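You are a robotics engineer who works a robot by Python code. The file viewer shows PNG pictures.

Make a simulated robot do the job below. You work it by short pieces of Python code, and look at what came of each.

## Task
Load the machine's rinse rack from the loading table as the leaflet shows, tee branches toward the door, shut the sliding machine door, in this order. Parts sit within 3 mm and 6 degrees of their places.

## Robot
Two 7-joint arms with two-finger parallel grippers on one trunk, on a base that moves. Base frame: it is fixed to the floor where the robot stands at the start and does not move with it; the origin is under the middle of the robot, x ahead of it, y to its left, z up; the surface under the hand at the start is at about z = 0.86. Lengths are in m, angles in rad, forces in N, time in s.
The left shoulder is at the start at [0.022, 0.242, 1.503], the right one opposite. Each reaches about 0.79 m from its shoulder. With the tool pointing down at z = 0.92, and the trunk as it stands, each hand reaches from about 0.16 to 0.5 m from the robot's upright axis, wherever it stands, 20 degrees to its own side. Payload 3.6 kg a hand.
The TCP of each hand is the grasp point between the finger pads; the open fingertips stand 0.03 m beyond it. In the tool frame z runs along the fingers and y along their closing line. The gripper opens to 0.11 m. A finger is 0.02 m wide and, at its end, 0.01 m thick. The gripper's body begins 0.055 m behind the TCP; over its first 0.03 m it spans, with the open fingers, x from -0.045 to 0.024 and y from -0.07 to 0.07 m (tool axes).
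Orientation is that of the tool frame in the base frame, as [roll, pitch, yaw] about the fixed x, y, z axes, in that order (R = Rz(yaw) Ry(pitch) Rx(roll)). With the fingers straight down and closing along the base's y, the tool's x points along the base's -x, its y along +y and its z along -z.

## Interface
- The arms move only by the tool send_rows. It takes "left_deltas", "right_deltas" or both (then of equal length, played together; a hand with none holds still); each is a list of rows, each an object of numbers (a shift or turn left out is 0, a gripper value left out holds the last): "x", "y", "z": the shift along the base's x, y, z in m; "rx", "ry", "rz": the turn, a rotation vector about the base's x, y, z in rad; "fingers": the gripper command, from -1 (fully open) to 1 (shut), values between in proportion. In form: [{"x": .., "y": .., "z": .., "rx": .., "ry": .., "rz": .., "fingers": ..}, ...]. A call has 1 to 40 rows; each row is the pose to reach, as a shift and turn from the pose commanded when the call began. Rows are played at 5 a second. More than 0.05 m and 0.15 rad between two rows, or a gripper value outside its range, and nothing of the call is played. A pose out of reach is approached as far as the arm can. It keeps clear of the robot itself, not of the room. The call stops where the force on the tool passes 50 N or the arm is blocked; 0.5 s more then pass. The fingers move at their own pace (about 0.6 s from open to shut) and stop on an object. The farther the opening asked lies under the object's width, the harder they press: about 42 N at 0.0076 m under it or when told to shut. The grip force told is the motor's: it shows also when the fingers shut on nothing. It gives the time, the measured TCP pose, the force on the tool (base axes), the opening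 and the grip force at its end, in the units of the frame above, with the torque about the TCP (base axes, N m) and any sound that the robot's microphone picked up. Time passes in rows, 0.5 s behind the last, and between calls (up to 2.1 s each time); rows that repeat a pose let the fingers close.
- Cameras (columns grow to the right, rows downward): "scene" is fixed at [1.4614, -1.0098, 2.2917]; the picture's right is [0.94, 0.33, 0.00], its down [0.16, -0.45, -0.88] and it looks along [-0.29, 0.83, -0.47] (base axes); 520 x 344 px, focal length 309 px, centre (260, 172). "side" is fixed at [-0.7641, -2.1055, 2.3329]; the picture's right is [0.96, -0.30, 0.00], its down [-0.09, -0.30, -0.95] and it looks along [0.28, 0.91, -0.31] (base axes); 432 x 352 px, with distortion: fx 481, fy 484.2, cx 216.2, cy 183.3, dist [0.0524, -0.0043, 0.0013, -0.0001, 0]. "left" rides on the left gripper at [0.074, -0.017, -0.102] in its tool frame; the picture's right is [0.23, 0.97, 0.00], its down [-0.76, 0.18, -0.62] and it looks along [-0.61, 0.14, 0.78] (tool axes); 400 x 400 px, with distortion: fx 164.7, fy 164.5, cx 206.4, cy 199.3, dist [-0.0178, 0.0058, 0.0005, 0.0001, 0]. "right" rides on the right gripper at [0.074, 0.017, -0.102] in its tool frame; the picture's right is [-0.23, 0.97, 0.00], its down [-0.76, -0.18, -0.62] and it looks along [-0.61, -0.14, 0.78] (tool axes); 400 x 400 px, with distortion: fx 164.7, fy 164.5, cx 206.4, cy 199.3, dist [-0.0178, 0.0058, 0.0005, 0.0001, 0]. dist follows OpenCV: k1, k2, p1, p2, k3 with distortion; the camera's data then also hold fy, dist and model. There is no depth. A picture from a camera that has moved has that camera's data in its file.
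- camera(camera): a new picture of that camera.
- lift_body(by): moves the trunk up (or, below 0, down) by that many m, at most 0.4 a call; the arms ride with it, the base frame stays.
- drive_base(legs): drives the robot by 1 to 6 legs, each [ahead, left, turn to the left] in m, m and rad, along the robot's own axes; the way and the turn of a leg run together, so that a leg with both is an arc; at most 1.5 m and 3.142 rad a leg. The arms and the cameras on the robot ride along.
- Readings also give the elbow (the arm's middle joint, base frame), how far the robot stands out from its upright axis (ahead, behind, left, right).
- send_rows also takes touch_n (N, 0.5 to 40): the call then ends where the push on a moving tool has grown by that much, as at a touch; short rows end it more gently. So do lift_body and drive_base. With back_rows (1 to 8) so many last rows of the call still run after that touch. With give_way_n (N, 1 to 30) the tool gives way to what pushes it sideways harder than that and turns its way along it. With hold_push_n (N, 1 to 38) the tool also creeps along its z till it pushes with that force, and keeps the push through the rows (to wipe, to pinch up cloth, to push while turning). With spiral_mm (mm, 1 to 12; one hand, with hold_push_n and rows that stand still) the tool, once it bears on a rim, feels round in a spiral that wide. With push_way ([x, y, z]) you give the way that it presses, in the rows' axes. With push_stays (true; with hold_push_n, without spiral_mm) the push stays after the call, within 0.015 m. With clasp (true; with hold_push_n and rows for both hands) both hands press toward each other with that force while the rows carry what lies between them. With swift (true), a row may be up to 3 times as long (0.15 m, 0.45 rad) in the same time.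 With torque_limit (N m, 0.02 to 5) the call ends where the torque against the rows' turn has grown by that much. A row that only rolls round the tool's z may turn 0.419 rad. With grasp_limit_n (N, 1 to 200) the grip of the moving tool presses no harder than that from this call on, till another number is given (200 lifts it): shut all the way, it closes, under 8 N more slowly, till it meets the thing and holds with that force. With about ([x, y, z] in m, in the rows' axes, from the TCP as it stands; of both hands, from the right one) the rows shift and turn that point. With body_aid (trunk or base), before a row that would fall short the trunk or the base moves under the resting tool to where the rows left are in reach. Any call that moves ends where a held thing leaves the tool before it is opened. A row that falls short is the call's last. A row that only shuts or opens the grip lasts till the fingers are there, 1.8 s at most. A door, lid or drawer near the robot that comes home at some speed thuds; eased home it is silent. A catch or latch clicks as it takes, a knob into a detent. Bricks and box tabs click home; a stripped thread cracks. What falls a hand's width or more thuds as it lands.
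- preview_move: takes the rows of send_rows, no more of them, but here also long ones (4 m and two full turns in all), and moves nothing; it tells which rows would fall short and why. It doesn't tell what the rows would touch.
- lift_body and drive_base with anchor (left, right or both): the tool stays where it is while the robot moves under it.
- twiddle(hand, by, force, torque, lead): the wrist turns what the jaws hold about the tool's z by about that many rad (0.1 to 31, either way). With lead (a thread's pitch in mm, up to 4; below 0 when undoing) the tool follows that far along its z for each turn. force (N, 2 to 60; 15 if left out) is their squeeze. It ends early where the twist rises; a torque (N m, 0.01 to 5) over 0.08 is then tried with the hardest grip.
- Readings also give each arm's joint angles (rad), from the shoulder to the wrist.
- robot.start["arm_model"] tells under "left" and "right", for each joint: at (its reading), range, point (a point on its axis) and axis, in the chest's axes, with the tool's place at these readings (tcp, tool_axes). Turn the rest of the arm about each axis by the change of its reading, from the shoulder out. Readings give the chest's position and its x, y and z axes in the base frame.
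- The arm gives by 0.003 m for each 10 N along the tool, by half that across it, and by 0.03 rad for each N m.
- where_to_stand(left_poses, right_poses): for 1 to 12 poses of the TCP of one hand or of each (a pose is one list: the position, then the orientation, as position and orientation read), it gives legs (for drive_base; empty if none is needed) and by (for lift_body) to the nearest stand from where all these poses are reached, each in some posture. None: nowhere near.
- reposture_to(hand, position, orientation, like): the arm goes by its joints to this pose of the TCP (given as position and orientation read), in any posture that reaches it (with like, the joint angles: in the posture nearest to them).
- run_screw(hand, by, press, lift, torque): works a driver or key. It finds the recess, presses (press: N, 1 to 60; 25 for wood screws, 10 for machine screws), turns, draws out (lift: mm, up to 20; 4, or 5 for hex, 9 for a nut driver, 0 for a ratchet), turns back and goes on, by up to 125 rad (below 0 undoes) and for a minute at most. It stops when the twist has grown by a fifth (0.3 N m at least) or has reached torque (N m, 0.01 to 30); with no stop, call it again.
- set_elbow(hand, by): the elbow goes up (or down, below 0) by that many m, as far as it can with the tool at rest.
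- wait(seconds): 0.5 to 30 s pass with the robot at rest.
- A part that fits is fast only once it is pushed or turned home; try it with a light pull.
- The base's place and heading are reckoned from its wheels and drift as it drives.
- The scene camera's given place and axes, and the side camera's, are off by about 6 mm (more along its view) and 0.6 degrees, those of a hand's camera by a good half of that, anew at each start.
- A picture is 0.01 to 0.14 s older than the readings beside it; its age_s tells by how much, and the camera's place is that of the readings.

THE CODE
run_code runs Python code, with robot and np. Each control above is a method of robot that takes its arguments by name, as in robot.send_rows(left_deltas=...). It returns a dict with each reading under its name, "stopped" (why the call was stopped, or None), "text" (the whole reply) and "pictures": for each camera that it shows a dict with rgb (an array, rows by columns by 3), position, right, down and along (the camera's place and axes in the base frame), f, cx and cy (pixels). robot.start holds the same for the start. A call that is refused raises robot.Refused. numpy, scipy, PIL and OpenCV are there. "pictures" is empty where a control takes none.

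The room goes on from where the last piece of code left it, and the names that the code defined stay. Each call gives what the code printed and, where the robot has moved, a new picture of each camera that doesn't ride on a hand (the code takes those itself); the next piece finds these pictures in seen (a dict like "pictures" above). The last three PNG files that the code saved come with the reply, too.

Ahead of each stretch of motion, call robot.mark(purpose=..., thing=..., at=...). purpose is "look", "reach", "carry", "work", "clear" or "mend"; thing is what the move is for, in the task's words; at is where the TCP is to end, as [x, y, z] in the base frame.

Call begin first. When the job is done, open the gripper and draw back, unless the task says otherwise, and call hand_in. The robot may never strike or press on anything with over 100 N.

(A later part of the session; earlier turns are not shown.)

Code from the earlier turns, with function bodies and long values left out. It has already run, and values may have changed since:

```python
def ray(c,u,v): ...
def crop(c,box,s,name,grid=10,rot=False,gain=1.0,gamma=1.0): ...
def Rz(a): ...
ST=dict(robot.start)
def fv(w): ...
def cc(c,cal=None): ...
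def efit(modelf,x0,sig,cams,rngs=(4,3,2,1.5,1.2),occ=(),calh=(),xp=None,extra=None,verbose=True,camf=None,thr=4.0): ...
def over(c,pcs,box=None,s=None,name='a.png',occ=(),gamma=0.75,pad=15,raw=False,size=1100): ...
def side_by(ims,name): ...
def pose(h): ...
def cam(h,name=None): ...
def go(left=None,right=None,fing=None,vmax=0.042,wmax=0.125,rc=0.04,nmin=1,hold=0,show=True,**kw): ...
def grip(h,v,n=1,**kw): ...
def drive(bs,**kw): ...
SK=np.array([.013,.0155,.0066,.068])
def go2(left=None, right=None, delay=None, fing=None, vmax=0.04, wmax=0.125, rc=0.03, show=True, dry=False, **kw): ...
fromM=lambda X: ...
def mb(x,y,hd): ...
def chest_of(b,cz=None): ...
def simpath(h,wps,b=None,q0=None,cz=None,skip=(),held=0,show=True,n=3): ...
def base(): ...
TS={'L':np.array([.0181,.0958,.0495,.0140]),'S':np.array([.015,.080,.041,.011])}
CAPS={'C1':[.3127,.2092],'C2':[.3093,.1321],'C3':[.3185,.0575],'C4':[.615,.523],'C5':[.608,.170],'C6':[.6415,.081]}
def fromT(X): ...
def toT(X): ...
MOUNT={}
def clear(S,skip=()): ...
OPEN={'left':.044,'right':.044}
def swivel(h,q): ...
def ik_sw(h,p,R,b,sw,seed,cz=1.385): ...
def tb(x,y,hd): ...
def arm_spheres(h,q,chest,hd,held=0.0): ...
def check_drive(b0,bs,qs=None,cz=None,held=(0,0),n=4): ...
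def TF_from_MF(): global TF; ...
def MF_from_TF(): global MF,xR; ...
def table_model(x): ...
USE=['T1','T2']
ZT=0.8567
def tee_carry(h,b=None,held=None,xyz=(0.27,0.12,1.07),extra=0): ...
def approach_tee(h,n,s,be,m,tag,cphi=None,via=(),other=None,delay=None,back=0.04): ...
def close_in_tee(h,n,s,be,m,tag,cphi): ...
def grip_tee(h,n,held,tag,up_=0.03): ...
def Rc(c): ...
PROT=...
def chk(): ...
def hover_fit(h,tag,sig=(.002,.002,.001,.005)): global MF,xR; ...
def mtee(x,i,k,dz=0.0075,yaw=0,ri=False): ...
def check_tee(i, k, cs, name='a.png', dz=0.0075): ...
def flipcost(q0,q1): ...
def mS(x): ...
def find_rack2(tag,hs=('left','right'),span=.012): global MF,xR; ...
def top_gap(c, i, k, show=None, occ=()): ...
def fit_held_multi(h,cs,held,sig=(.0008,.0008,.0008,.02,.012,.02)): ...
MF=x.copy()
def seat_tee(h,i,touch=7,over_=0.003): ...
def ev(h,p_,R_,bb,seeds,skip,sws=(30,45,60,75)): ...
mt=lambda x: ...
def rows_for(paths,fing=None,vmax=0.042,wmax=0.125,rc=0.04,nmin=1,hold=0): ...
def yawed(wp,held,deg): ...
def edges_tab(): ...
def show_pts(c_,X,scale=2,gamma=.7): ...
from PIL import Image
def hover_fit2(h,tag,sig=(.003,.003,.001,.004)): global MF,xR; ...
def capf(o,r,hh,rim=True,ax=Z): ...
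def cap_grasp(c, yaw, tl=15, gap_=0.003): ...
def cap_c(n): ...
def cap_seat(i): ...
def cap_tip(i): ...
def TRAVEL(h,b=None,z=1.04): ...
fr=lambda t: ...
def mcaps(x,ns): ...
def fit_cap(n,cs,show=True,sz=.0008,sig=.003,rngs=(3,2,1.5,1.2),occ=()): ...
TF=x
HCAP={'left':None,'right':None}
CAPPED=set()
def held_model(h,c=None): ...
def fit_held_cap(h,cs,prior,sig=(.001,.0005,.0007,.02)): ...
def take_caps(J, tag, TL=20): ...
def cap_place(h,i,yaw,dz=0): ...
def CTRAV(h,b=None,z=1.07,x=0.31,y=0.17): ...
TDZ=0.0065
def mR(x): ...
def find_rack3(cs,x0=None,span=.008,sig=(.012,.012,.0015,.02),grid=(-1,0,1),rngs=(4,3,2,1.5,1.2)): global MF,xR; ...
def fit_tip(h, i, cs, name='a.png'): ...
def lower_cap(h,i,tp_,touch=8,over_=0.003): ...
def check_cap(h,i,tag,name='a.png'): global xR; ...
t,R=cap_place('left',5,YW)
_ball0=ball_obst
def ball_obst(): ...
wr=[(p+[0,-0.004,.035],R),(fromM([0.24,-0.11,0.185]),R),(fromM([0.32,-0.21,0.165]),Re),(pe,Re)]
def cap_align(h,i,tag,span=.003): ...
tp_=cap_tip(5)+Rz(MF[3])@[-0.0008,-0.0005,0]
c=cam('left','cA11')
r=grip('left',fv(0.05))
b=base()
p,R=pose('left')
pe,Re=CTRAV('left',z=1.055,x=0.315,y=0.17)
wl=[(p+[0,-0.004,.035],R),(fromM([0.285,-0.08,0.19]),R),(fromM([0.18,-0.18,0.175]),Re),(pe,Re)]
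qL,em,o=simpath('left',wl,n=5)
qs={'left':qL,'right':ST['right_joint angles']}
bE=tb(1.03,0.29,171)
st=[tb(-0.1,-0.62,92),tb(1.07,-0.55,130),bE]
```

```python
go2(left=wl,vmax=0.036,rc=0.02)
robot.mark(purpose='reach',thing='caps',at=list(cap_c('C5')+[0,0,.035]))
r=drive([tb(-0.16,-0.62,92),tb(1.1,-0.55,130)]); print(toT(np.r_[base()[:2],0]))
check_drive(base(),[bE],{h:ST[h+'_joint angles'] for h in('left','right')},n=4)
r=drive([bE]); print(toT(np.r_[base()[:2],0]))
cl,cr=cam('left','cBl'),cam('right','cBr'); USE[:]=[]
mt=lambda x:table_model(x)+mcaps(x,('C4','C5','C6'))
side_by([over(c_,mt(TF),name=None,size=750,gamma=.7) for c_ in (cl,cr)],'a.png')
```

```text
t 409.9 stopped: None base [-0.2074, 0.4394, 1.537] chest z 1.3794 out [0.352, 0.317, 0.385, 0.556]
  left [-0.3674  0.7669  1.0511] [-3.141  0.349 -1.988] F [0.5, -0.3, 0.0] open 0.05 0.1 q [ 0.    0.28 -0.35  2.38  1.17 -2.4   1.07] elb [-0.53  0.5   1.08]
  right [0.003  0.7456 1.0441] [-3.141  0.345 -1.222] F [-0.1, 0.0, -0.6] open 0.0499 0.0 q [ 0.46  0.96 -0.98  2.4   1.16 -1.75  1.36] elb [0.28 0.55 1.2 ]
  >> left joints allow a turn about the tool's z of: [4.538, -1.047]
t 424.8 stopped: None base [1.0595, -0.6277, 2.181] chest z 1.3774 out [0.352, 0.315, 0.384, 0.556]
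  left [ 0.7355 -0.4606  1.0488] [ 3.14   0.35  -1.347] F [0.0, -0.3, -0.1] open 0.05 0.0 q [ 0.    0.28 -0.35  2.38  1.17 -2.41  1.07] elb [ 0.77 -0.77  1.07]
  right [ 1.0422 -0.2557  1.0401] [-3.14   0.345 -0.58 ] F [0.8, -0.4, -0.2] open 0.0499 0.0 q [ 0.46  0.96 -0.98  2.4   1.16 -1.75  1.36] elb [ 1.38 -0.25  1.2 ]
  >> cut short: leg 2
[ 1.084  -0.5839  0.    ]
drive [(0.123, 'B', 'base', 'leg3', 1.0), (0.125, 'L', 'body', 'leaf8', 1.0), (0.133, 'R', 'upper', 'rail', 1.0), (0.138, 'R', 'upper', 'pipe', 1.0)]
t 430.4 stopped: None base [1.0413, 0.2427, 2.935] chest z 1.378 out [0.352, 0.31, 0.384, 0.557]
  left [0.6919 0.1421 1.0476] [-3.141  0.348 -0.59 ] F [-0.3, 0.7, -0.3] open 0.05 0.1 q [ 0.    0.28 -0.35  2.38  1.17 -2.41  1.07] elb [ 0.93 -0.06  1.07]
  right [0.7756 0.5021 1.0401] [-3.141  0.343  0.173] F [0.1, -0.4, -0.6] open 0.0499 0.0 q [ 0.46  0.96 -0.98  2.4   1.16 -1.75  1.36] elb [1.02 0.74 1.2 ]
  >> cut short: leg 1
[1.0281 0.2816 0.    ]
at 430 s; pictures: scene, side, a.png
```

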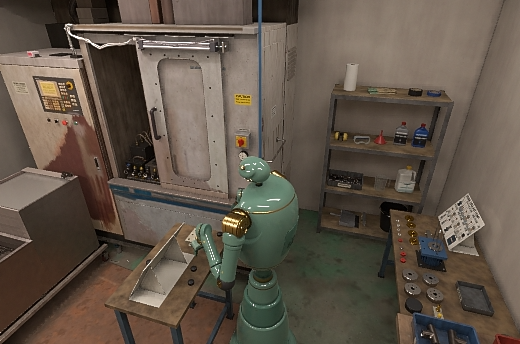

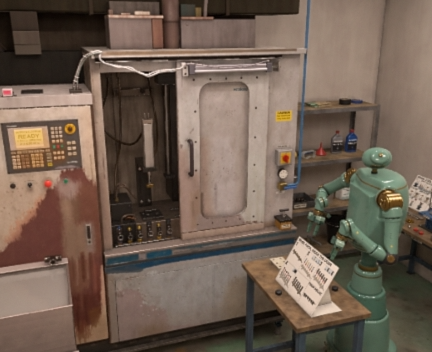

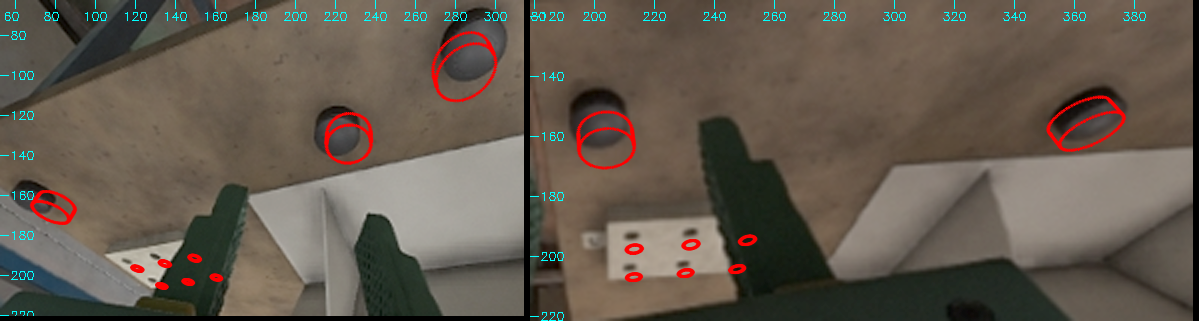

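```python
def guess_cap(c_,uv):
    o_,d_=ray(cc(c_),*uv); return o_+d_*(ZT+.010-o_[2])/d_[2]
g4,g5,g6=guess_cap(cr,(201.5,154)),guess_cap(cl,(221,127)),guess_cap(cl,(290,85))
print(g4-cap_c('C4'),g5-cap_c('C5'),g6-cap_c('C6'))
d_=((g4-cap_c('C4'))+(g5-cap_c('C5')))/2
x,sd=efit(table_model,TF+[d_[0],d_[1],0],(.01,.01,.02),[cl,cr],rngs=(3,2,1.5,1.2)); print(x,(x-TF)*1000); TF=x; MF_from_TF()
for n,g in(('C4',g4),('C5',g5),('C6',g6)): print(n,CAPS[n],toT(g)); CAPS[n]=list(toT(g)[:2])
x4,i4=fit_cap('C4',[cr]); x5,i5=fit_cap('C5',[cl]); x6,i6=fit_cap('C6',[cl]); side_by(i4+i5+[over(cr,mt(TF),name=None,size=500,gamma=.7)],'a.png')
hd=np.degrees(base()[2]); print(toT(np.r_[base()[:2],0]))
G={'left':cap_grasp(x5*[1,1,0]+[0,0,ZT],hd-15,20),'right':cap_grasp(x4*[1,1,0]+[0,0,ZT],hd+20,20)}
W={h:[(G[h][0]+[0.012,0,.075],G[h][1]),(G[h][0]+[0,0,.032],G[h][1])] for h in G}
for h,n in(('left','C5'),('right','C4')): simpath(h,W[h]+[G[h][:2]],skip=(n,'table','leg3'),n=5)
go2(left=W['left']+[G['left'][:2]],right=W['right']+[G['right'][:2]],dry=True,vmax=0.03)
```

```text
[0.0222 0.0032 0.01  ] [0.0135 0.0058 0.01  ] [ 0.0137 -0.0071  0.01  ]
fit n,med px [(0, 0), (120, 0.23)]
[ 0.009   0.0133 -0.0535] [ 12.7242   8.3791 -12.0762]
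C4 [0.615, 0.523] [0.6184 0.5258 0.8667]
C5 [0.608, 0.17] [0.6068 0.1748 0.8667]
C6 [0.6415, 0.081] [0.6423 0.0733 0.8667]
fit n,med px [(79, 0.18)]
C4 [0.6524 0.5056 0.8572] moved mm [-2.2  0.4  0.5] sd [0.69 0.18 0.72]
fit n,med px [(79, 0.19)]
C5 [0.6204 0.1566 0.8572] moved mm [-3.8  1.2  0.5] sd [0.46 0.21 0.71]
fit n,med px [(79, 0.14)]
C6 [0.6531 0.0536 0.8574] moved mm [-1.2  1.4  0.7] sd [0.33 0.16 0.64]
[1.0123 0.2849 0.    ]
left q [ 0.06  0.31 -0.48  1.77  0.67 -1.56  0.73] err 0.0 lim 0.21 elb [ 0.91 -0.06  1.07] [(0.053, 'fing', 'C6', 1.0), (0.053, 'fing', 'gusB0', 0.88), (0.08, 'body', 'leaf8', 0.62)]
right q [ 0.49  0.61 -1.03  1.63  0.89 -1.3   0.92] err 0.0 lim 0.2 elb [0.96 0.67 1.14] [(0.082, 'fing', 'holder', 1.0), (0.114, 'fore', 'sw', 0.56), (0.12, 'upper', 'pipe', 0.11), (0.13, 'upper', 'rail', 0.11), (0.131, 'upper', 'door', 0.44)]
9 rows; arm gap (np.float64(0.239), 7) every row is in reach
at 430 s; pictures: scene, side, a.png
```

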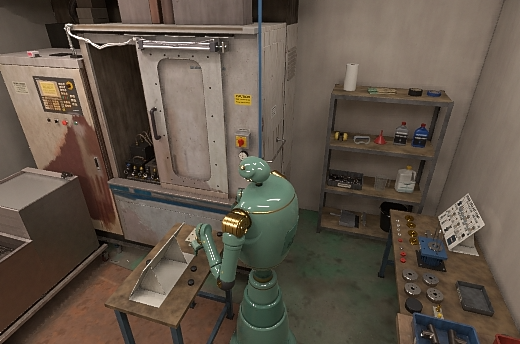

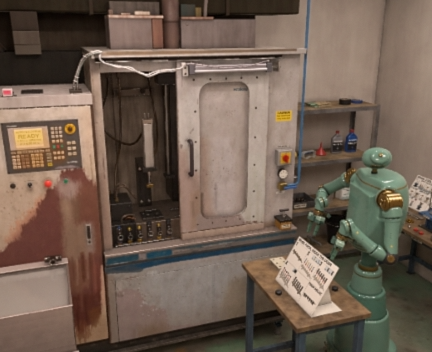

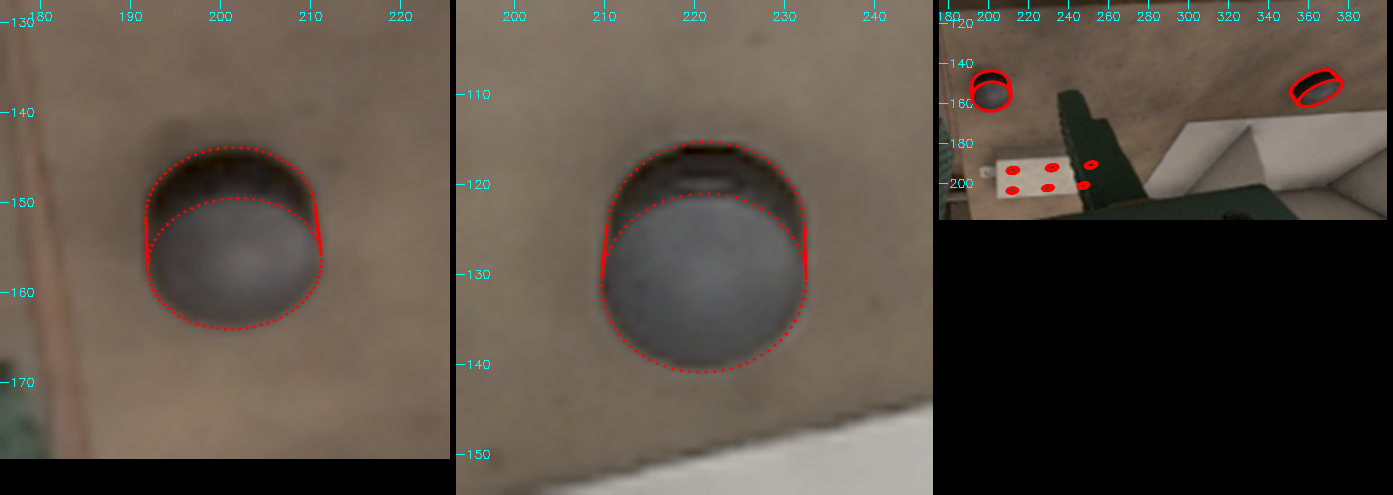

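```python
robot.mark(purpose='reach',thing='caps',at=list(G['left'][0]))
go(left=W['left'],right=W['right'],vmax=0.03,rc=0.02)
y5,i5=fit_cap('C5',[cam('left','cB1l')],sz=.0012); y4,i4=fit_cap('C4',[cam('right','cB1r')],sz=.0012); side_by(i5+i4,'b.png')
assert np.linalg.norm(y5-x5)<0.003 and np.linalg.norm(y4-x4)<0.003
take_caps({'left':('C5',y5,hd-15),'right':('C4',y4,hd+20)},'cB2')
```

```text
t 433.0 stopped: None base [1.0414, 0.2426, 2.935] chest z 1.378 out [0.456, 0.31, 0.393, 0.488]
  left [0.6299 0.1517 0.9284] [ 3.137  0.346 -0.468] F [0.4, -0.3, -0.4] open 0.05 0.0 q [ 0.07  0.31 -0.45  1.88  0.74 -1.73  0.79] elb [ 0.91 -0.07  1.08]
  right [0.6618 0.507  0.9239] [3.14  0.351 0.149] F [0.4, 0.3, 0.1] open 0.0499 0.1 q [ 0.51  0.65 -1.01  1.74  0.96 -1.39  0.96] elb [0.96 0.68 1.15]
  >> left joints allow a turn about the tool's z of: [5.061, -1.222] | right joints allow a turn about the tool's z of: [2.618, -4.712]
fit n,med px [(77, 0.18)]
C5 [0.6211 0.1553 0.8576] moved mm [ 0.7 -1.3  0.9] sd [0.37 0.16 0.57]
fit n,med px [(79, 0.13)]
C4 [0.6519 0.506  0.8573] moved mm [-0.4  0.4  0.6] sd [0.36 0.08 0.45]
t 435.8 stopped: None base [1.0414, 0.2426, 2.935] chest z 1.3773 out [0.457, 0.31, 0.396, 0.478]
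  left [0.6268 0.1534 0.8919] [-3.136  0.35  -0.465] F [0.5, -0.1, 0.7] open 0.05 0.1 q [ 0.07  0.32 -0.48  1.76  0.67 -1.55  0.72] elb [ 0.91 -0.06  1.08]
  right [0.6599 0.5069 0.894 ] [3.141 0.35  0.137] F [0.2, 0.5, -0.2] open 0.0499 0.1 q [ 0.49  0.61 -1.03  1.63  0.9  -1.3   0.92] elb [0.96 0.67 1.14]
  >> left joints allow a turn about the tool's z of: [5.061, -1.222] | right joints allow a turn about the tool's z of: [2.793, -4.887]
fit n,med px [(78, 0.23)]
C5 [0.6206 0.1561 0.8575] moved mm [-0.6  0.7  0.8] sd [0.31 0.14 0.33]
left cap in tool [ 3.9 -0.2 35.2] planned [ 3.6  0.  35.4]
fit n,med px [(77, 0.12)]
C4 [0.6525 0.5055 0.8565] moved mm [ 0.6 -0.5 -0.2] sd [0.32 0.08 0.32]
right cap in tool [ 4.9  0.5 36.9] planned [ 3.6 -0.  35.4]
{'left': (0.0368, 41.5, [0.5, -0.4, 0.5]), 'right': (0.037, 41.9, [0.1, 0.1, -0.1])}
t 437.6 stopped: None base [1.0414, 0.2426, 2.935] chest z 1.3773 out [0.456, 0.31, 0.393, 0.485]
  left [0.627  0.1517 0.9209] [-3.138  0.351 -0.464] F [-0.8, 0.1, -0.4] open 0.0368 42.5 q [ 0.07  0.31 -0.46  1.86  0.73 -1.69  0.77] elb [ 0.91 -0.07  1.08]
  right [0.6584 0.5073 0.9241] [3.139 0.35  0.137] F [0.8, 0.5, -0.6] open 0.037 42.1 q [ 0.51  0.64 -1.    1.72  0.96 -1.4   0.96] elb [0.96 0.68 1.15]
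  >> left joints allow a turn about the tool's z of: [5.061, -1.222] | right joints allow a turn about the tool's z of: [2.618, -4.712]
fit n,med px [(36, 0.13), (36, 0.12)]
left cap in hand [ 4.3  0.2 34.4] shift [ 0.2  0.2 -0.7] tilt 0.7 sd [0.2 0.1 0.4 6.5]
fit n,med px [(41, 0.1), (41, 0.11)]
right cap in hand [ 4.6 -0.6 37.1] shift [-0.4 -0.6  0.2] tilt 0.4 sd [0.2 0.1 0.4 6.5]
at 438 s; pictures: scene, side, b.png, a.png
```

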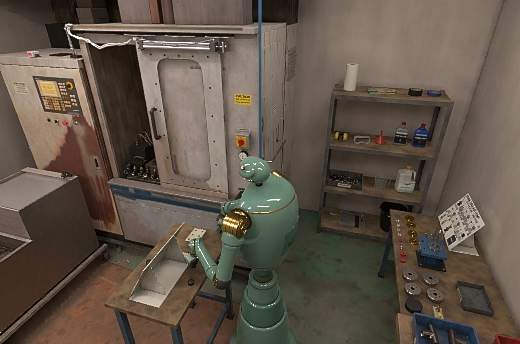

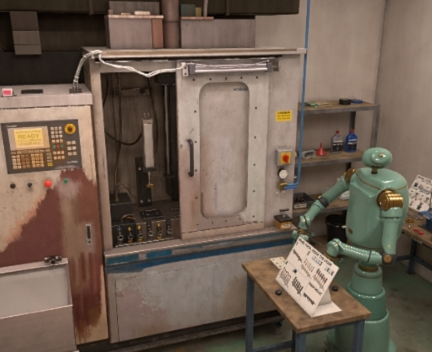

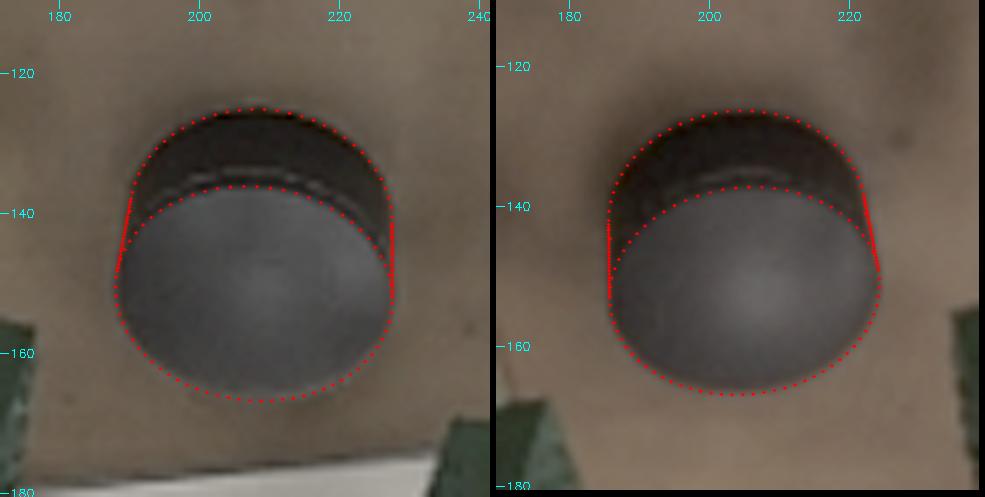

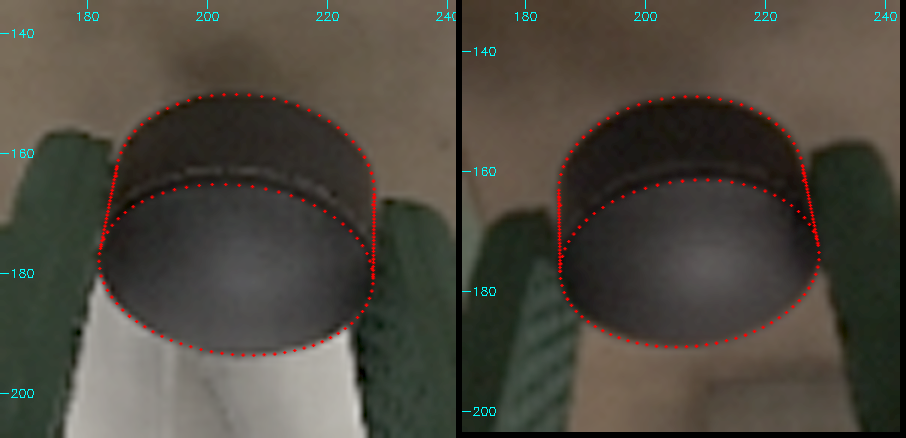

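```python
b=base(); Wt={h:[(pose(h)[0]+[0.012,0,.055],pose(h)[1]),CTRAV(h,z=1.06,x=0.315,y=0.16)] for h in('left','right')}
qs={h:simpath(h,Wt[h],n=2)[0] for h in Wt}; go2(**Wt,dry=True)
svO=dict(OPEN); OPEN['left']=OPEN['right']=0.046
for bx,by in((0.17,-0.545),(0.17,-0.56)):
    bM=mb(bx,by,90); print(bx,by); check_drive(b,[tb(1.1,-0.55,130),tb(-0.16,-0.68,92),bM],qs,n=4)
    for h,i,yw in(('right',1,115),('right',1,105),('left',4,65),('left',4,75)):
        t,R=cap_place(h,i,yw); print(yw,end=' ')
        simpath(h,[(t+Rz(MF[3])@[0.03*np.sign(2.5-i),-.10,.08],R),(t+[0,0,.04],R),(t,R)],b=bM,q0=qs[h],skip=('noz%d'%(i+1),'tee%d'%(i+1)),n=5)
OPEN.update(svO)
```

```text
left q [ 0.02  0.2  -0.34  2.4   1.24 -2.57  1.15] err 0.0 lim 0.12 elb [ 0.93 -0.03  1.07] [(0.054, 'fing', 'gusB0', 0.14), (0.055, 'fing', 'table', 0.14)]
right q [ 0.55  0.81 -1.01  2.4   1.28 -1.98  1.52] err 0.0 lim 0.12 elb [0.98 0.72 1.18] [(0.058, 'fing', 'table', 0.12), (0.084, 'fing', 'leg3', 0.12)]
7 rows; arm gap (np.float64(0.202), 6) every row is in reach
0.17 -0.545
drive [(0.068, 'R', 'body', 'door', 3.0), (0.09, 'B', 'base', 'sill', 3.0), (0.094, 'L', 'body', 'jambL', 3.0), (0.095, 'L', 'body', 'cab', 3.0)]
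115 right q [ 1.06 -0.22 -1.09  0.87  1.08 -1.55  0.97] err 0.0 lim 0.16 elb [-0.11  0.74  1.23] [(0.014, 'fing', 'blk1', 1.0), (0.014, 'fing', 'tee1', 1.0), (0.032, 'body', 'hose', 1.0), (0.045, 'fing', 'blk3', 1.0), (0.057, 'fing', 'noz3', 0.81)]
105 right q [ 1.07 -0.25 -1.13  0.83  1.05 -1.58  1.18] err 0.0 lim 0.15 elb [-0.12  0.74  1.24] [(0.014, 'fing', 'tee1', 1.0), (0.018, 'fing', 'blk1', 1.0), (0.039, 'fing', 'hose', 0.94), (0.046, 'fing', 'blk3', 1.0), (0.056, 'fing', 'noz3', 0.82)]
65 left q [ 0.94 -0.29 -0.81  0.86  0.83 -1.63  0.87] err 0.0 lim 0.11 elb [-0.39  0.73  1.21] [(0.007, 'fing', 'cap4', 1.0), (0.031, 'fing', 'blk3', 1.0), (0.045, 'fing', 'plate', 1.0), (0.089, 'body', 'door', 0.81), (0.092, 'body', 'jambL', 0.06)]
75 left q [ 0.95 -0.32 -0.84  0.83  0.8  -1.64  1.07] err 0.0 lim 0.08 elb [-0.38  0.72  1.22] [(0.009, 'fing', 'cap4', 1.0), (0.036, 'fing', 'blk3', 1.0), (0.05, 'fing', 'plate', 1.0), (0.089, 'body', 'door', 0.88), (0.092, 'body', 'jambL', 0.06)]
0.17 -0.56
drive [(0.082, 'R', 'body', 'door', 3.0), (0.101, 'L', 'body', 'cab', 3.0), (0.103, 'L', 'fing', 'sill', 3.0), (0.103, 'R', 'fing', 'sill', 3.0)]
115 right q [ 1.1  -0.26 -1.08  0.73  1.07 -1.48  0.89] err 0.0 lim 0.14 elb [-0.12  0.72  1.24] [(0.014, 'fing', 'blk1', 1.0), (0.014, 'fing', 'tee1', 1.0), (0.032, 'body', 'hose', 1.0), (0.045, 'fing', 'blk3', 1.0), (0.055, 'fing', 'noz3', 0.82)]
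105 right q [ 1.11 -0.3  -1.12  0.69  1.05 -1.5   1.09] err 0.0001 lim 0.11 elb [-0.13  0.72  1.25] [(0.014, 'fing', 'tee1', 1.0), (0.018, 'fing', 'blk1', 1.0), (0.04, 'fing', 'hose', 0.94), (0.046, 'fing', 'blk3', 1.0), (0.057, 'fing', 'noz3', 0.82)]
65 left q [ 1.   -0.33 -0.8   0.73  0.82 -1.54  0.8 ] err 0.0001 lim 0.07 elb [-0.38  0.72  1.23] [(0.007, 'fing', 'cap4', 1.0), (0.015, 'fing', 'cap6', 0.94), (0.031, 'fing', 'blk3', 1.0), (0.045, 'fing', 'plate', 1.0), (0.089, 'body', 'door', 0.76)]
75 left q [ 1.01 -0.35 -0.83  0.69  0.78 -1.56  1.  ] err 0.0001 lim 0.05 elb [-0.37  0.72  1.23] [(0.009, 'fing', 'cap4', 1.0), (0.036, 'fing', 'blk3', 1.0), (0.05, 'fing', 'plate', 1.0), (0.089, 'body', 'door', 0.88), (0.104, 'body', 'jambL', 0.06)]
at 438 s; pictures: scene, side
```

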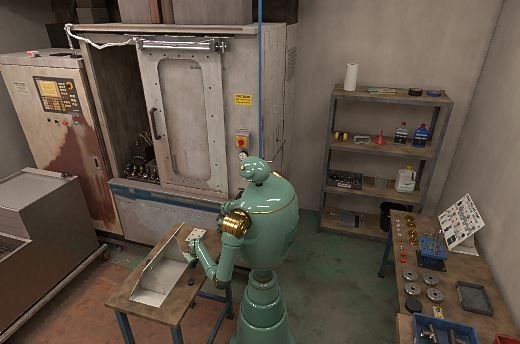

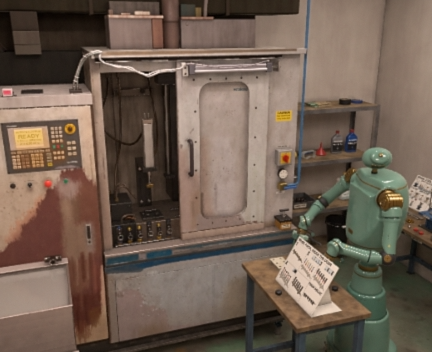

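```python
go(**Wt,vmax=0.035,rc=0.03)
bM=mb(0.175,-0.55,90); robot.mark(purpose='carry',thing='caps',at=list(cap_place('left',4,80)[0]))
r=drive([tb(1.1,-0.55,130),tb(-0.18,-0.68,92)]); print(toT(np.r_[base()[:2],0]))
cl,cr=cam('left','cB3l'),cam('right','cB3r')
X=np.vstack([edges_tab()]+[np.linspace(fromT([x_,y_,0]),fromT([x_,y_,.83]),12) for x_,y_ in((.295,.5),(.31,-.16))]+[np.linspace(fromM([-0.13,-0.18,0.0]),fromM([1.27,-0.18,0.0]),60)])
Image.fromarray(np.hstack([show_pts(cl,X),show_pts(cr,X)])).save('a.png')
check_drive(base(),[bM],{h:ST[h+'_joint angles'] for h in('left','right')},n=5)
```

```text
t 439.6 stopped: None base [1.0414, 0.2426, 2.935] chest z 1.3773 out [0.349, 0.31, 0.359, 0.523]
  left [0.6949 0.151  1.0596] [ 3.135  0.348 -0.594] F [0.9, -0.2, -0.2] open 0.0368 42.3 q [ 0.01  0.21 -0.35  2.4   1.21 -2.54  1.13] elb [ 0.93 -0.04  1.07]
  right [0.7597 0.4639 1.0607] [-3.14   0.344  0.178] F [0.7, -0.7, -0.5] open 0.037 42.1 q [ 0.56  0.8  -1.01  2.4   1.28 -1.99  1.52] elb [0.97 0.72 1.18]
  >> left joints allow a turn about the tool's z of: [4.538, -0.698] | right joints allow a turn about the tool's z of: [2.094, -4.712]
t 452.6 stopped: None base [-0.1772, -0.731, 1.639] chest z 1.379 out [0.348, 0.306, 0.364, 0.518]
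  left [-0.3635 -0.4244  1.06  ] [ 3.14   0.355 -1.89 ] F [0.1, 0.2, -0.2] open 0.0368 41.9 q [ 0.04  0.19 -0.38  2.38  1.2  -2.56  1.15] elb [-0.47 -0.69  1.07]
  right [-0.0459 -0.4021  1.062 ] [-3.135  0.349 -1.118] F [0.1, 0.0, -0.4] open 0.037 42.2 q [ 0.55  0.83 -0.99  2.39  1.27 -1.93  1.47] elb [ 0.26 -0.55  1.19]
  >> cut short: leg 2
[-0.1623 -0.7558  0.    ]
drive [(0.065, 'R', 'body', 'door', 1.0), (0.095, 'B', 'base', 'sill', 1.0), (0.098, 'R', 'fing', 'sill', 1.0), (0.099, 'L', 'body', 'jambL', 1.0), (0.099, 'L', 'fing', 'sill', 1.0)]
at 453 s; pictures: scene, side, a.png
```

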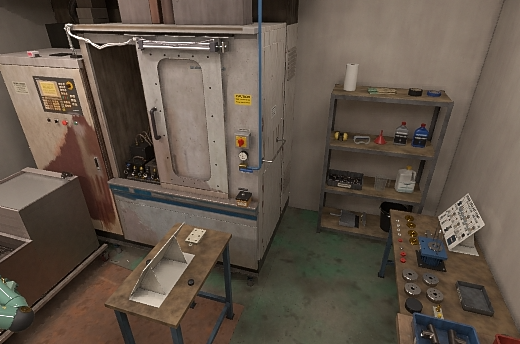

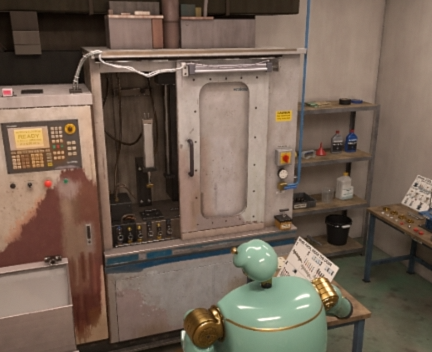

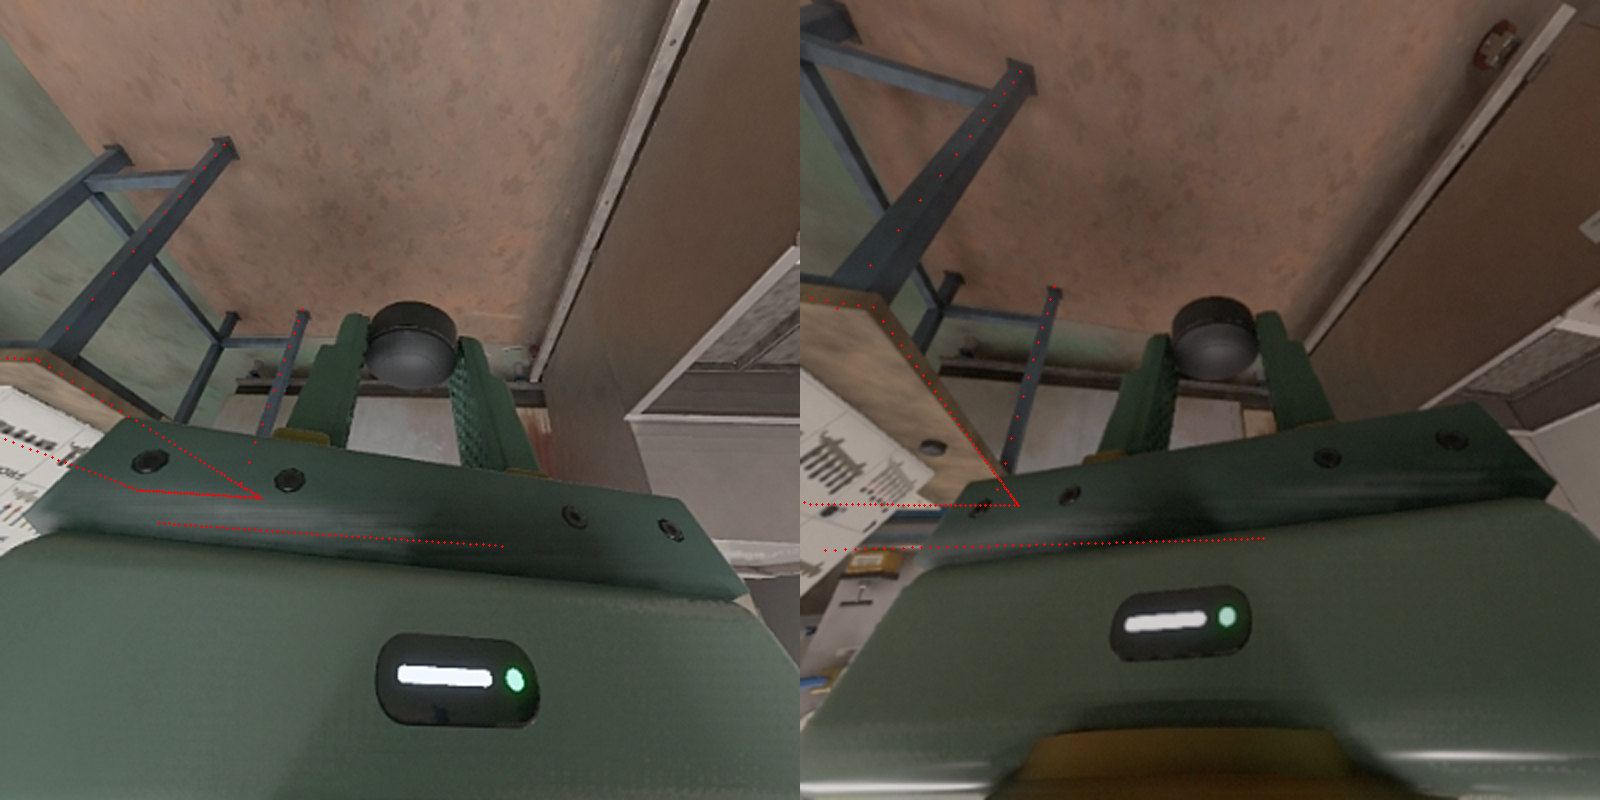

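```python
r=drive([bM])
cl,cr=cam('left','cB4l'),cam('right','cB4r'); find_rack3([cl,cr],span=.012)
YW=108; t,R=cap_place('right',1,YW); w1=[(fromM([0.18,-0.15,0.185]),R),(t+Rz(MF[3])@[0.012,-0.045,0.06],R),(t+[0,0,.036],R)]
simpath('right',w1,n=5); simpath('right',w1+[(t,R)],n=5,skip=('noz2','tee2')); go2(right=w1+[(t,R)],dry=True)
```

```text
t 463.9 stopped: None base [-0.2422, 0.4552, 1.519] chest z 1.3806 out [0.349, 0.311, 0.36, 0.523]
  left [-0.3875  0.7857  1.0631] [ 3.138  0.349 -2.01 ] F [0.2, 1.2, -0.5] open 0.0368 41.8 q [ 0.02  0.21 -0.35  2.4   1.22 -2.54  1.13] elb [-0.53  0.52  1.07]
  right [-0.0671  0.7699  1.0627] [-3.139  0.347 -1.238] F [0.2, -0.5, -0.3] open 0.037 41.8 q [ 0.56  0.8  -1.01  2.4   1.28 -1.98  1.52] elb [0.21 0.6  1.18]
[(247, array([-17.2,   8.3,   0.5,  -2.3])), (247, array([-17.1,   8.4,   0.4,  -2.4])), (175, array([ 10. ,   9. ,  -1.4, -22.8])), (165, array([ 9.1,  6.2, -0.8,  1.3]))]
rack [-0.4404  1.0116  0.9267 -0.0299] base [ 0.2138 -0.541 ]
right q [ 1.39 -0.34 -1.7   0.7   1.6  -1.34  1.2 ] err 0.0142 lim 0.06 elb [-0.12  0.76  1.32] [(0.028, 'fing', 'noz2', 1.0), (0.029, 'fing', 'blk1', 1.0), (0.045, 'fing', 'hose', 1.0), (0.051, 'body', 'door', 0.12), (0.055, 'fing', 'blk3', 1.0)]
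right q [ 1.21 -0.36 -1.41  0.62  1.27 -1.39  1.13] err 0.0198 lim 0.04 elb [-0.12  0.75  1.27] [(0.007, 'fing', 'tee3', 1.0), (0.018, 'fing', 'blk1', 1.0), (0.033, 'fing', 'tee1', 0.94), (0.038, 'fing', 'blk3', 1.0), (0.043, 'body', 'hose', 1.0)]
14 rows; arm gap (np.float64(0.017), 8) right hand would fall short: row 13, 14 (row 13: joint 2 at its end (1 is at the shoulder); short by 0.008 m and 0.0 rad; the last pose is in reach with the trunk moved by -0.15 m; with body_aid the robot looks for a place from which the rows are in reach)
at 464 s; pictures: scene, side, a.png
```

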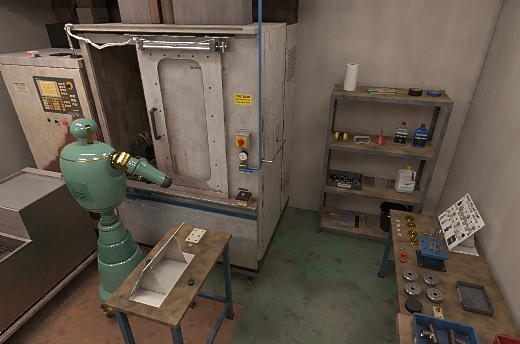

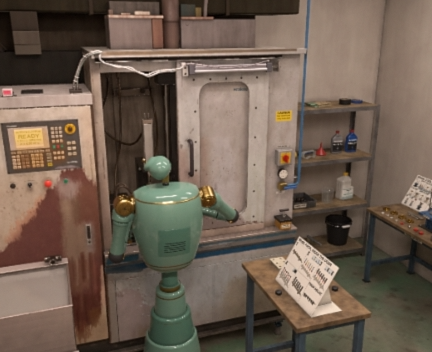

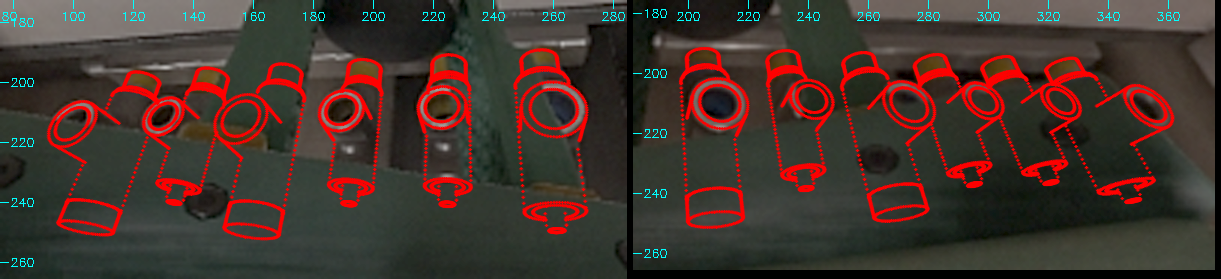

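```python
b=base(); cz=ST['chest position'][2]; svO=dict(OPEN); OPEN['left']=OPEN['right']=0.046
for yw in(98,108):
    t,R=cap_place('right',2,yw); w1=[(fromM([0.22,-0.15,0.185]),R),(t+Rz(MF[3])@[0.008,-0.045,0.06],R),(t+[0,0,.036],R)]
    simpath('right',w1+[(t,R)],n=5,skip=('noz3','tee3')); go2(right=w1+[(t,R)],dry=True)
CAPPED.add(2)
for bx,by in((0.06,-0.55),(0.09,-0.55),(0.11,-0.545)):
    bb=mb(bx,by,90); print(bx,by)
    for h,i,yw in(('left',1,90),('left',1,100),('right',0,110),('right',0,120)):
        t,R=cap_place(h,i,yw); print(yw,end=' ')
        q_,_,_=simpath(h,[(t+Rz(MF[3])@[0.04,-.14,.08],R),(t+Rz(MF[3])@[0.02,-.04,.06],R),(t+[0,0,.035],R),(t,R)],b=bb,skip=('noz%d'%(i+1),'tee%d'%(i+1)),n=4)
        if h=='left': print('     ',[(sw,[c_[0] for c_ in clear(arm_spheres(h,ik_sw(h,t+[0,0,.03],R,bb,sw,q_,cz)[0],chest_of(bb,cz),bb[2])) if c_[1]=='jambL'][0]) for sw in(15,30,45)],round(swivel(h,q_)))
CAPPED.discard(2); OPEN.update(svO)
```

```text
right q [ 1.05 -0.21 -1.14  0.91  1.05 -1.64  1.33] err 0.0 lim 0.15 elb [-0.08  0.74  1.23] [(0.012, 'fing', 'cap4', 1.0), (0.03, 'fing', 'blk1', 1.0), (0.04, 'fing', 'blk3', 1.0), (0.048, 'body', 'door', 0.12), (0.052, 'body', 'hose', 1.0)]
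12 rows; arm gap (np.float64(0.041), 7) every row is in reach
right q [ 1.03 -0.18 -1.11  0.95  1.06 -1.61  1.13] err 0.0 lim 0.15 elb [-0.07  0.74  1.23] [(0.009, 'fing', 'cap4', 1.0), (0.034, 'fing', 'blk1', 1.0), (0.035, 'fing', 'blk3', 1.0), (0.047, 'body', 'door', 0.12), (0.049, 'fing', 'plate', 1.0)]
12 rows; arm gap (np.float64(0.056), 7) every row is in reach
0.06 -0.55
90 left q [ 0.82 -0.13 -0.75  1.14  0.8  -1.87  1.33] err 0.0 lim 0.04 elb [-0.57  0.72  1.18] [(0.015, 'fing', 'cap3', 1.0), (0.026, 'fing', 'blk1', 1.0), (0.031, 'body', 'cab', 0.06), (0.031, 'fore', 'jambL', 1.0)]
      [(15, 0.04), (30, 0.027), (45, 0.016)] 27
100 left q [ 0.88 -0.13 -0.85  1.09  0.86 -1.9   1.58] err 0.0001 lim 0.04 elb [-0.57  0.73  1.19] [(0.014, 'fing', 'cap3', 1.0), (0.02, 'fing', 'blk1', 1.0), (0.031, 'body', 'cab', 0.12), (0.035, 'fore', 'jambL', 1.0)]
      [(15, 0.048), (30, 0.035), (45, 0.024)] 33
110 right q [ 1.03 -0.1  -1.05  1.05  1.1  -1.69  1.1 ] err 0.0 lim 0.15 elb [-0.2   0.75  1.22] [(0.016, 'fing', 'blk1', 1.0), (0.019, 'fing', 'hose', 1.0), (0.023, 'body', 'jambL', 1.0), (0.026, 'body', 'wallL', 1.0)]
120 right q [ 1.02 -0.08 -1.02  1.06  1.14 -1.66  0.89] err 0.0 lim 0.15 elb [-0.2   0.75  1.22] [(0.012, 'fing', 'blk1', 1.0), (0.015, 'fing', 'hose', 1.0), (0.025, 'body', 'jambL', 0.75), (0.028, 'body', 'wallL', 1.0)]
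0.09 -0.55
90 left q [ 0.77 -0.08 -0.69  1.23  0.81 -1.92  1.3 ] err 0.0 lim 0.04 elb [-0.56  0.72  1.17] [(0.015, 'fing', 'cap3', 1.0), (0.026, 'fing', 'blk1', 1.0), (0.032, 'fing', 'hose', 0.94), (0.036, 'fore', 'jambL', 1.0)]
      [(15, 0.044), (30, 0.03), (45, 0.018)] 25
100 left q [ 0.81 -0.09 -0.74  1.19  0.82 -1.95  1.52] err 0.0001 lim 0.04 elb [-0.55  0.72  1.17] [(0.014, 'fing', 'cap3', 1.0), (0.02, 'fing', 'blk1', 1.0), (0.037, 'fing', 'hose', 0.94), (0.042, 'body', 'cab', 0.06)]
      [(15, 0.051), (30, 0.038), (45, 0.026)] 28
110 right q [ 1.07 -0.2  -1.08  0.91  1.08 -1.63  1.09] err 0.0 lim 0.15 elb [-0.2   0.75  1.24] [(0.016, 'fing', 'blk1', 1.0), (0.019, 'fing', 'hose', 1.0), (0.023, 'body', 'jambL', 1.0), (0.026, 'body', 'wallL', 1.0)]
120 right q [ 1.05 -0.17 -1.04  0.93  1.11 -1.6   0.87] err 0.0 lim 0.15 elb [-0.2   0.75  1.23] [(0.012, 'fing', 'blk1', 1.0), (0.015, 'fing', 'hose', 1.0), (0.025, 'body', 'jambL', 0.76), (0.028, 'body', 'wallL', 1.0)]
0.11 -0.545
90 left q [ 0.72 -0.06 -0.62  1.31  0.79 -1.97  1.26] err 0.0 lim 0.04 elb [-0.55  0.71  1.15] [(0.015, 'fing', 'cap3', 1.0), (0.026, 'fing', 'blk1', 1.0), (0.032, 'fing', 'hose', 0.93), (0.041, 'fore', 'jambL', 1.0)]
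      [(15, 0.046), (30, 0.031), (45, 0.018)] 21
100 left q [ 0.75 -0.06 -0.68  1.27  0.8  -2.    1.49] err 0.0 lim 0.03 elb [-0.54  0.72  1.16] [(0.014, 'fing', 'cap3', 1.0), (0.02, 'fing', 'blk1', 1.0), (0.037, 'fing', 'hose', 0.93), (0.046, 'fing', 'blk3', 1.0)]
      [(15, 0.053), (30, 0.039), (45, 0.026)] 24
110 right q [ 1.08 -0.26 -1.09  0.84  1.07 -1.6   1.09] err 0.0 lim 0.14 elb [-0.2   0.75  1.24] [(0.016, 'fing', 'blk1', 1.0), (0.019, 'fing', 'hose', 1.0), (0.023, 'body', 'jambL', 1.0), (0.026, 'body', 'wallL', 1.0)]
120 right q [ 1.07 -0.23 -1.06  0.86  1.1  -1.57  0.88] err 0.0 lim 0.15 elb [-0.19  0.75  1.24] [(0.012, 'fing', 'blk1', 1.0), (0.015, 'fing', 'hose', 1.0), (0.026, 'body', 'jambL', 0.76), (0.028, 'body', 'wallL', 1.0)]
at 464 s; pictures: scene, side
```

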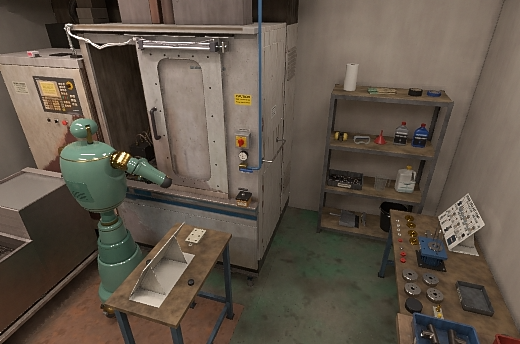

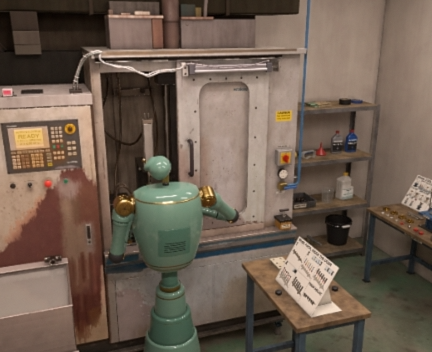

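```python
YW=100; t,R=cap_place('right',2,YW); w1=[(fromM([0.23,-0.15,0.185]),R),(t+Rz(MF[3])@[0.008,-0.045,0.06],R),(t+[0,0,.037],R)]
robot.mark(purpose='carry',thing='cap',at=list(t))
go(right=w1,vmax=0.033,rc=0.025)
tp_=cap_align('right',2,'cB5')
```

```text
t 467.5 stopped: None base [-0.2422, 0.4551, 1.519] chest z 1.3808 out [0.562, 0.311, 0.359, 0.304]
  left [-0.3875  0.7858  1.0637] [ 3.14   0.353 -2.008] F [0.4, 0.1, -0.5] open 0.0368 41.7 q [ 0.02  0.21 -0.35  2.4   1.22 -2.55  1.14] elb [-0.54  0.53  1.07]
  right [-0.305   0.9995  1.0849] [ 3.138  0.361 -1.426] F [-0.7, 0.7, -1.4] open 0.037 41.1 q [ 1.09 -0.19 -1.11  0.99  1.12 -1.74  1.35] elb [-0.07  0.75  1.24]
  >> right joints allow a turn about the tool's z of: [1.745, -4.363]
swivel 50 [(0.065, 'door', 'fore'), (0.111, 'blk2', 'body'), (0.123, 'handle', 'upper')]
[(631, array([0.5, 1.1, 0.7, 4. ])), (630, array([0.5, 1.2, 0.7, 3.9])), (630, array([0.5, 1.2, 0.7, 4.2])), (610, array([0.6, 1.1, 0.9, 2.1]))]
rack [-0.4398  1.0128  0.9274 -0.0258] base [ 0.2107 -0.5434]
fit n,med px [(36, 0.32)]
right cap in hand [ 4.9 -0.4 37.1] shift [0.3 0.2 0. ] tilt -0.1 sd [0.2 0.2 0.2 4.7]
fit n,med px [(45, 0.13)]
tip off mm [ 0.  -0.9 -0.2] sd [0.1 0.5 0.4]
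cap vs tip [-1.3814 -0.7527 24.2291] [ 0.0015 -0.0043  1.    ]
at 468 s; pictures: scene, side, b.png, a.png
```

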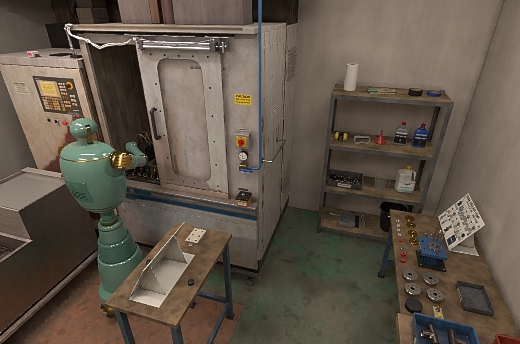

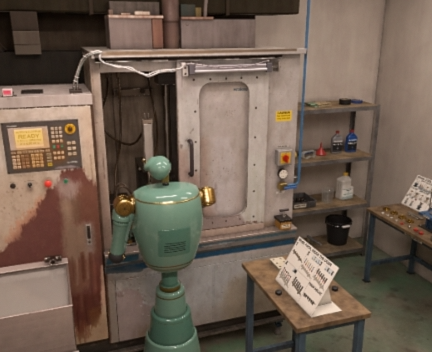

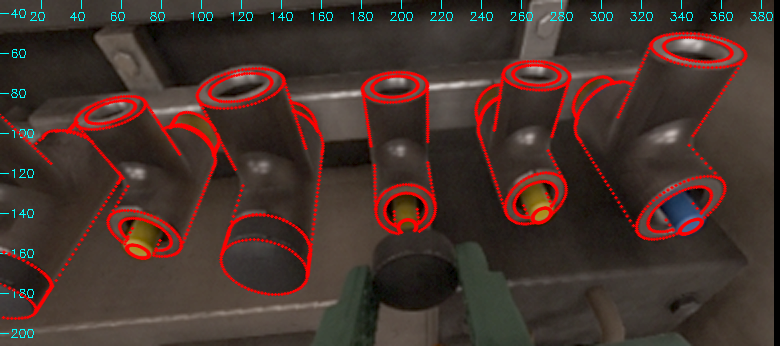

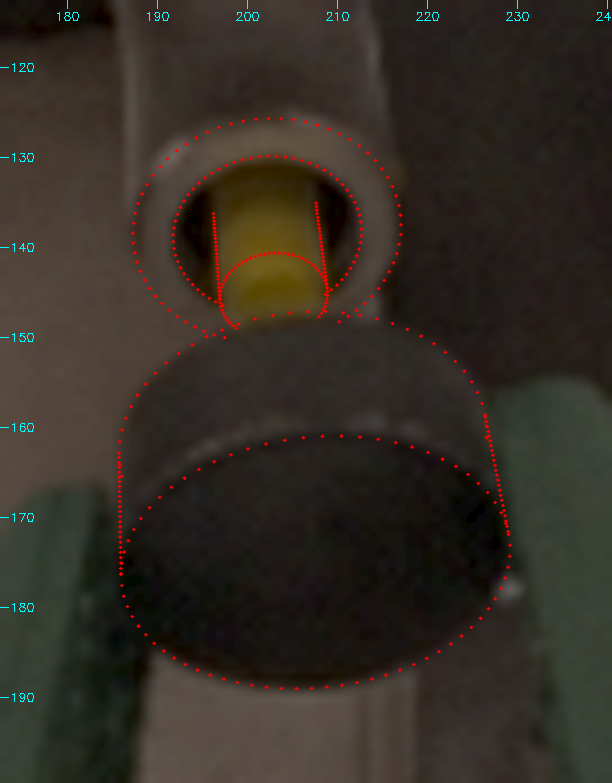

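```python
tp_=cap_tip(2)+Rz(MF[3])@[0,-0.0003,0]
r=lower_cap('right',2,tp_,touch=13,over_=0.003)
c=cam('right','cB6'); crop(c,(150,110,270,210),7,'b.png',gamma=.5);
```

```text
t 470.3 stopped: stopped in row 11 (right hand): the force on the tool changed by as much as was asked; the commanded pose now lies on the row's line, as far along as the tool got base [-0.2421, 0.455, 1.519] chest z 1.3807 out [0.563, 0.311, 0.358, 0.304]
  left [-0.3885  0.7863  1.0654] [-3.142  0.353 -2.008] F [0.5, 0.0, -0.7] open 0.0368 41.9 q [ 0.02  0.2  -0.35  2.4   1.23 -2.56  1.14] elb [-0.54  0.53  1.07]
  right [-0.3037  0.9986  1.057 ] [ 3.139  0.364 -1.428] F [0.6, -0.2, 1.0] open 0.037 41.9 q [ 1.06 -0.2  -1.13  0.94  1.06 -1.66  1.31] elb [-0.07  0.75  1.23]
  >> right joints allow a turn about the tool's z of: [1.92, -4.363] | stopped in row 11 (right hand): the force on the tool changed by as much as was asked; the commanded pose now lies on the row's line, as far along as the tool got
cap vs seat mm [-0.9 -1.6  8.4] moment [-0.02, 0.03, 0.0] []
at 470 s; pictures: scene, side, b.png
```

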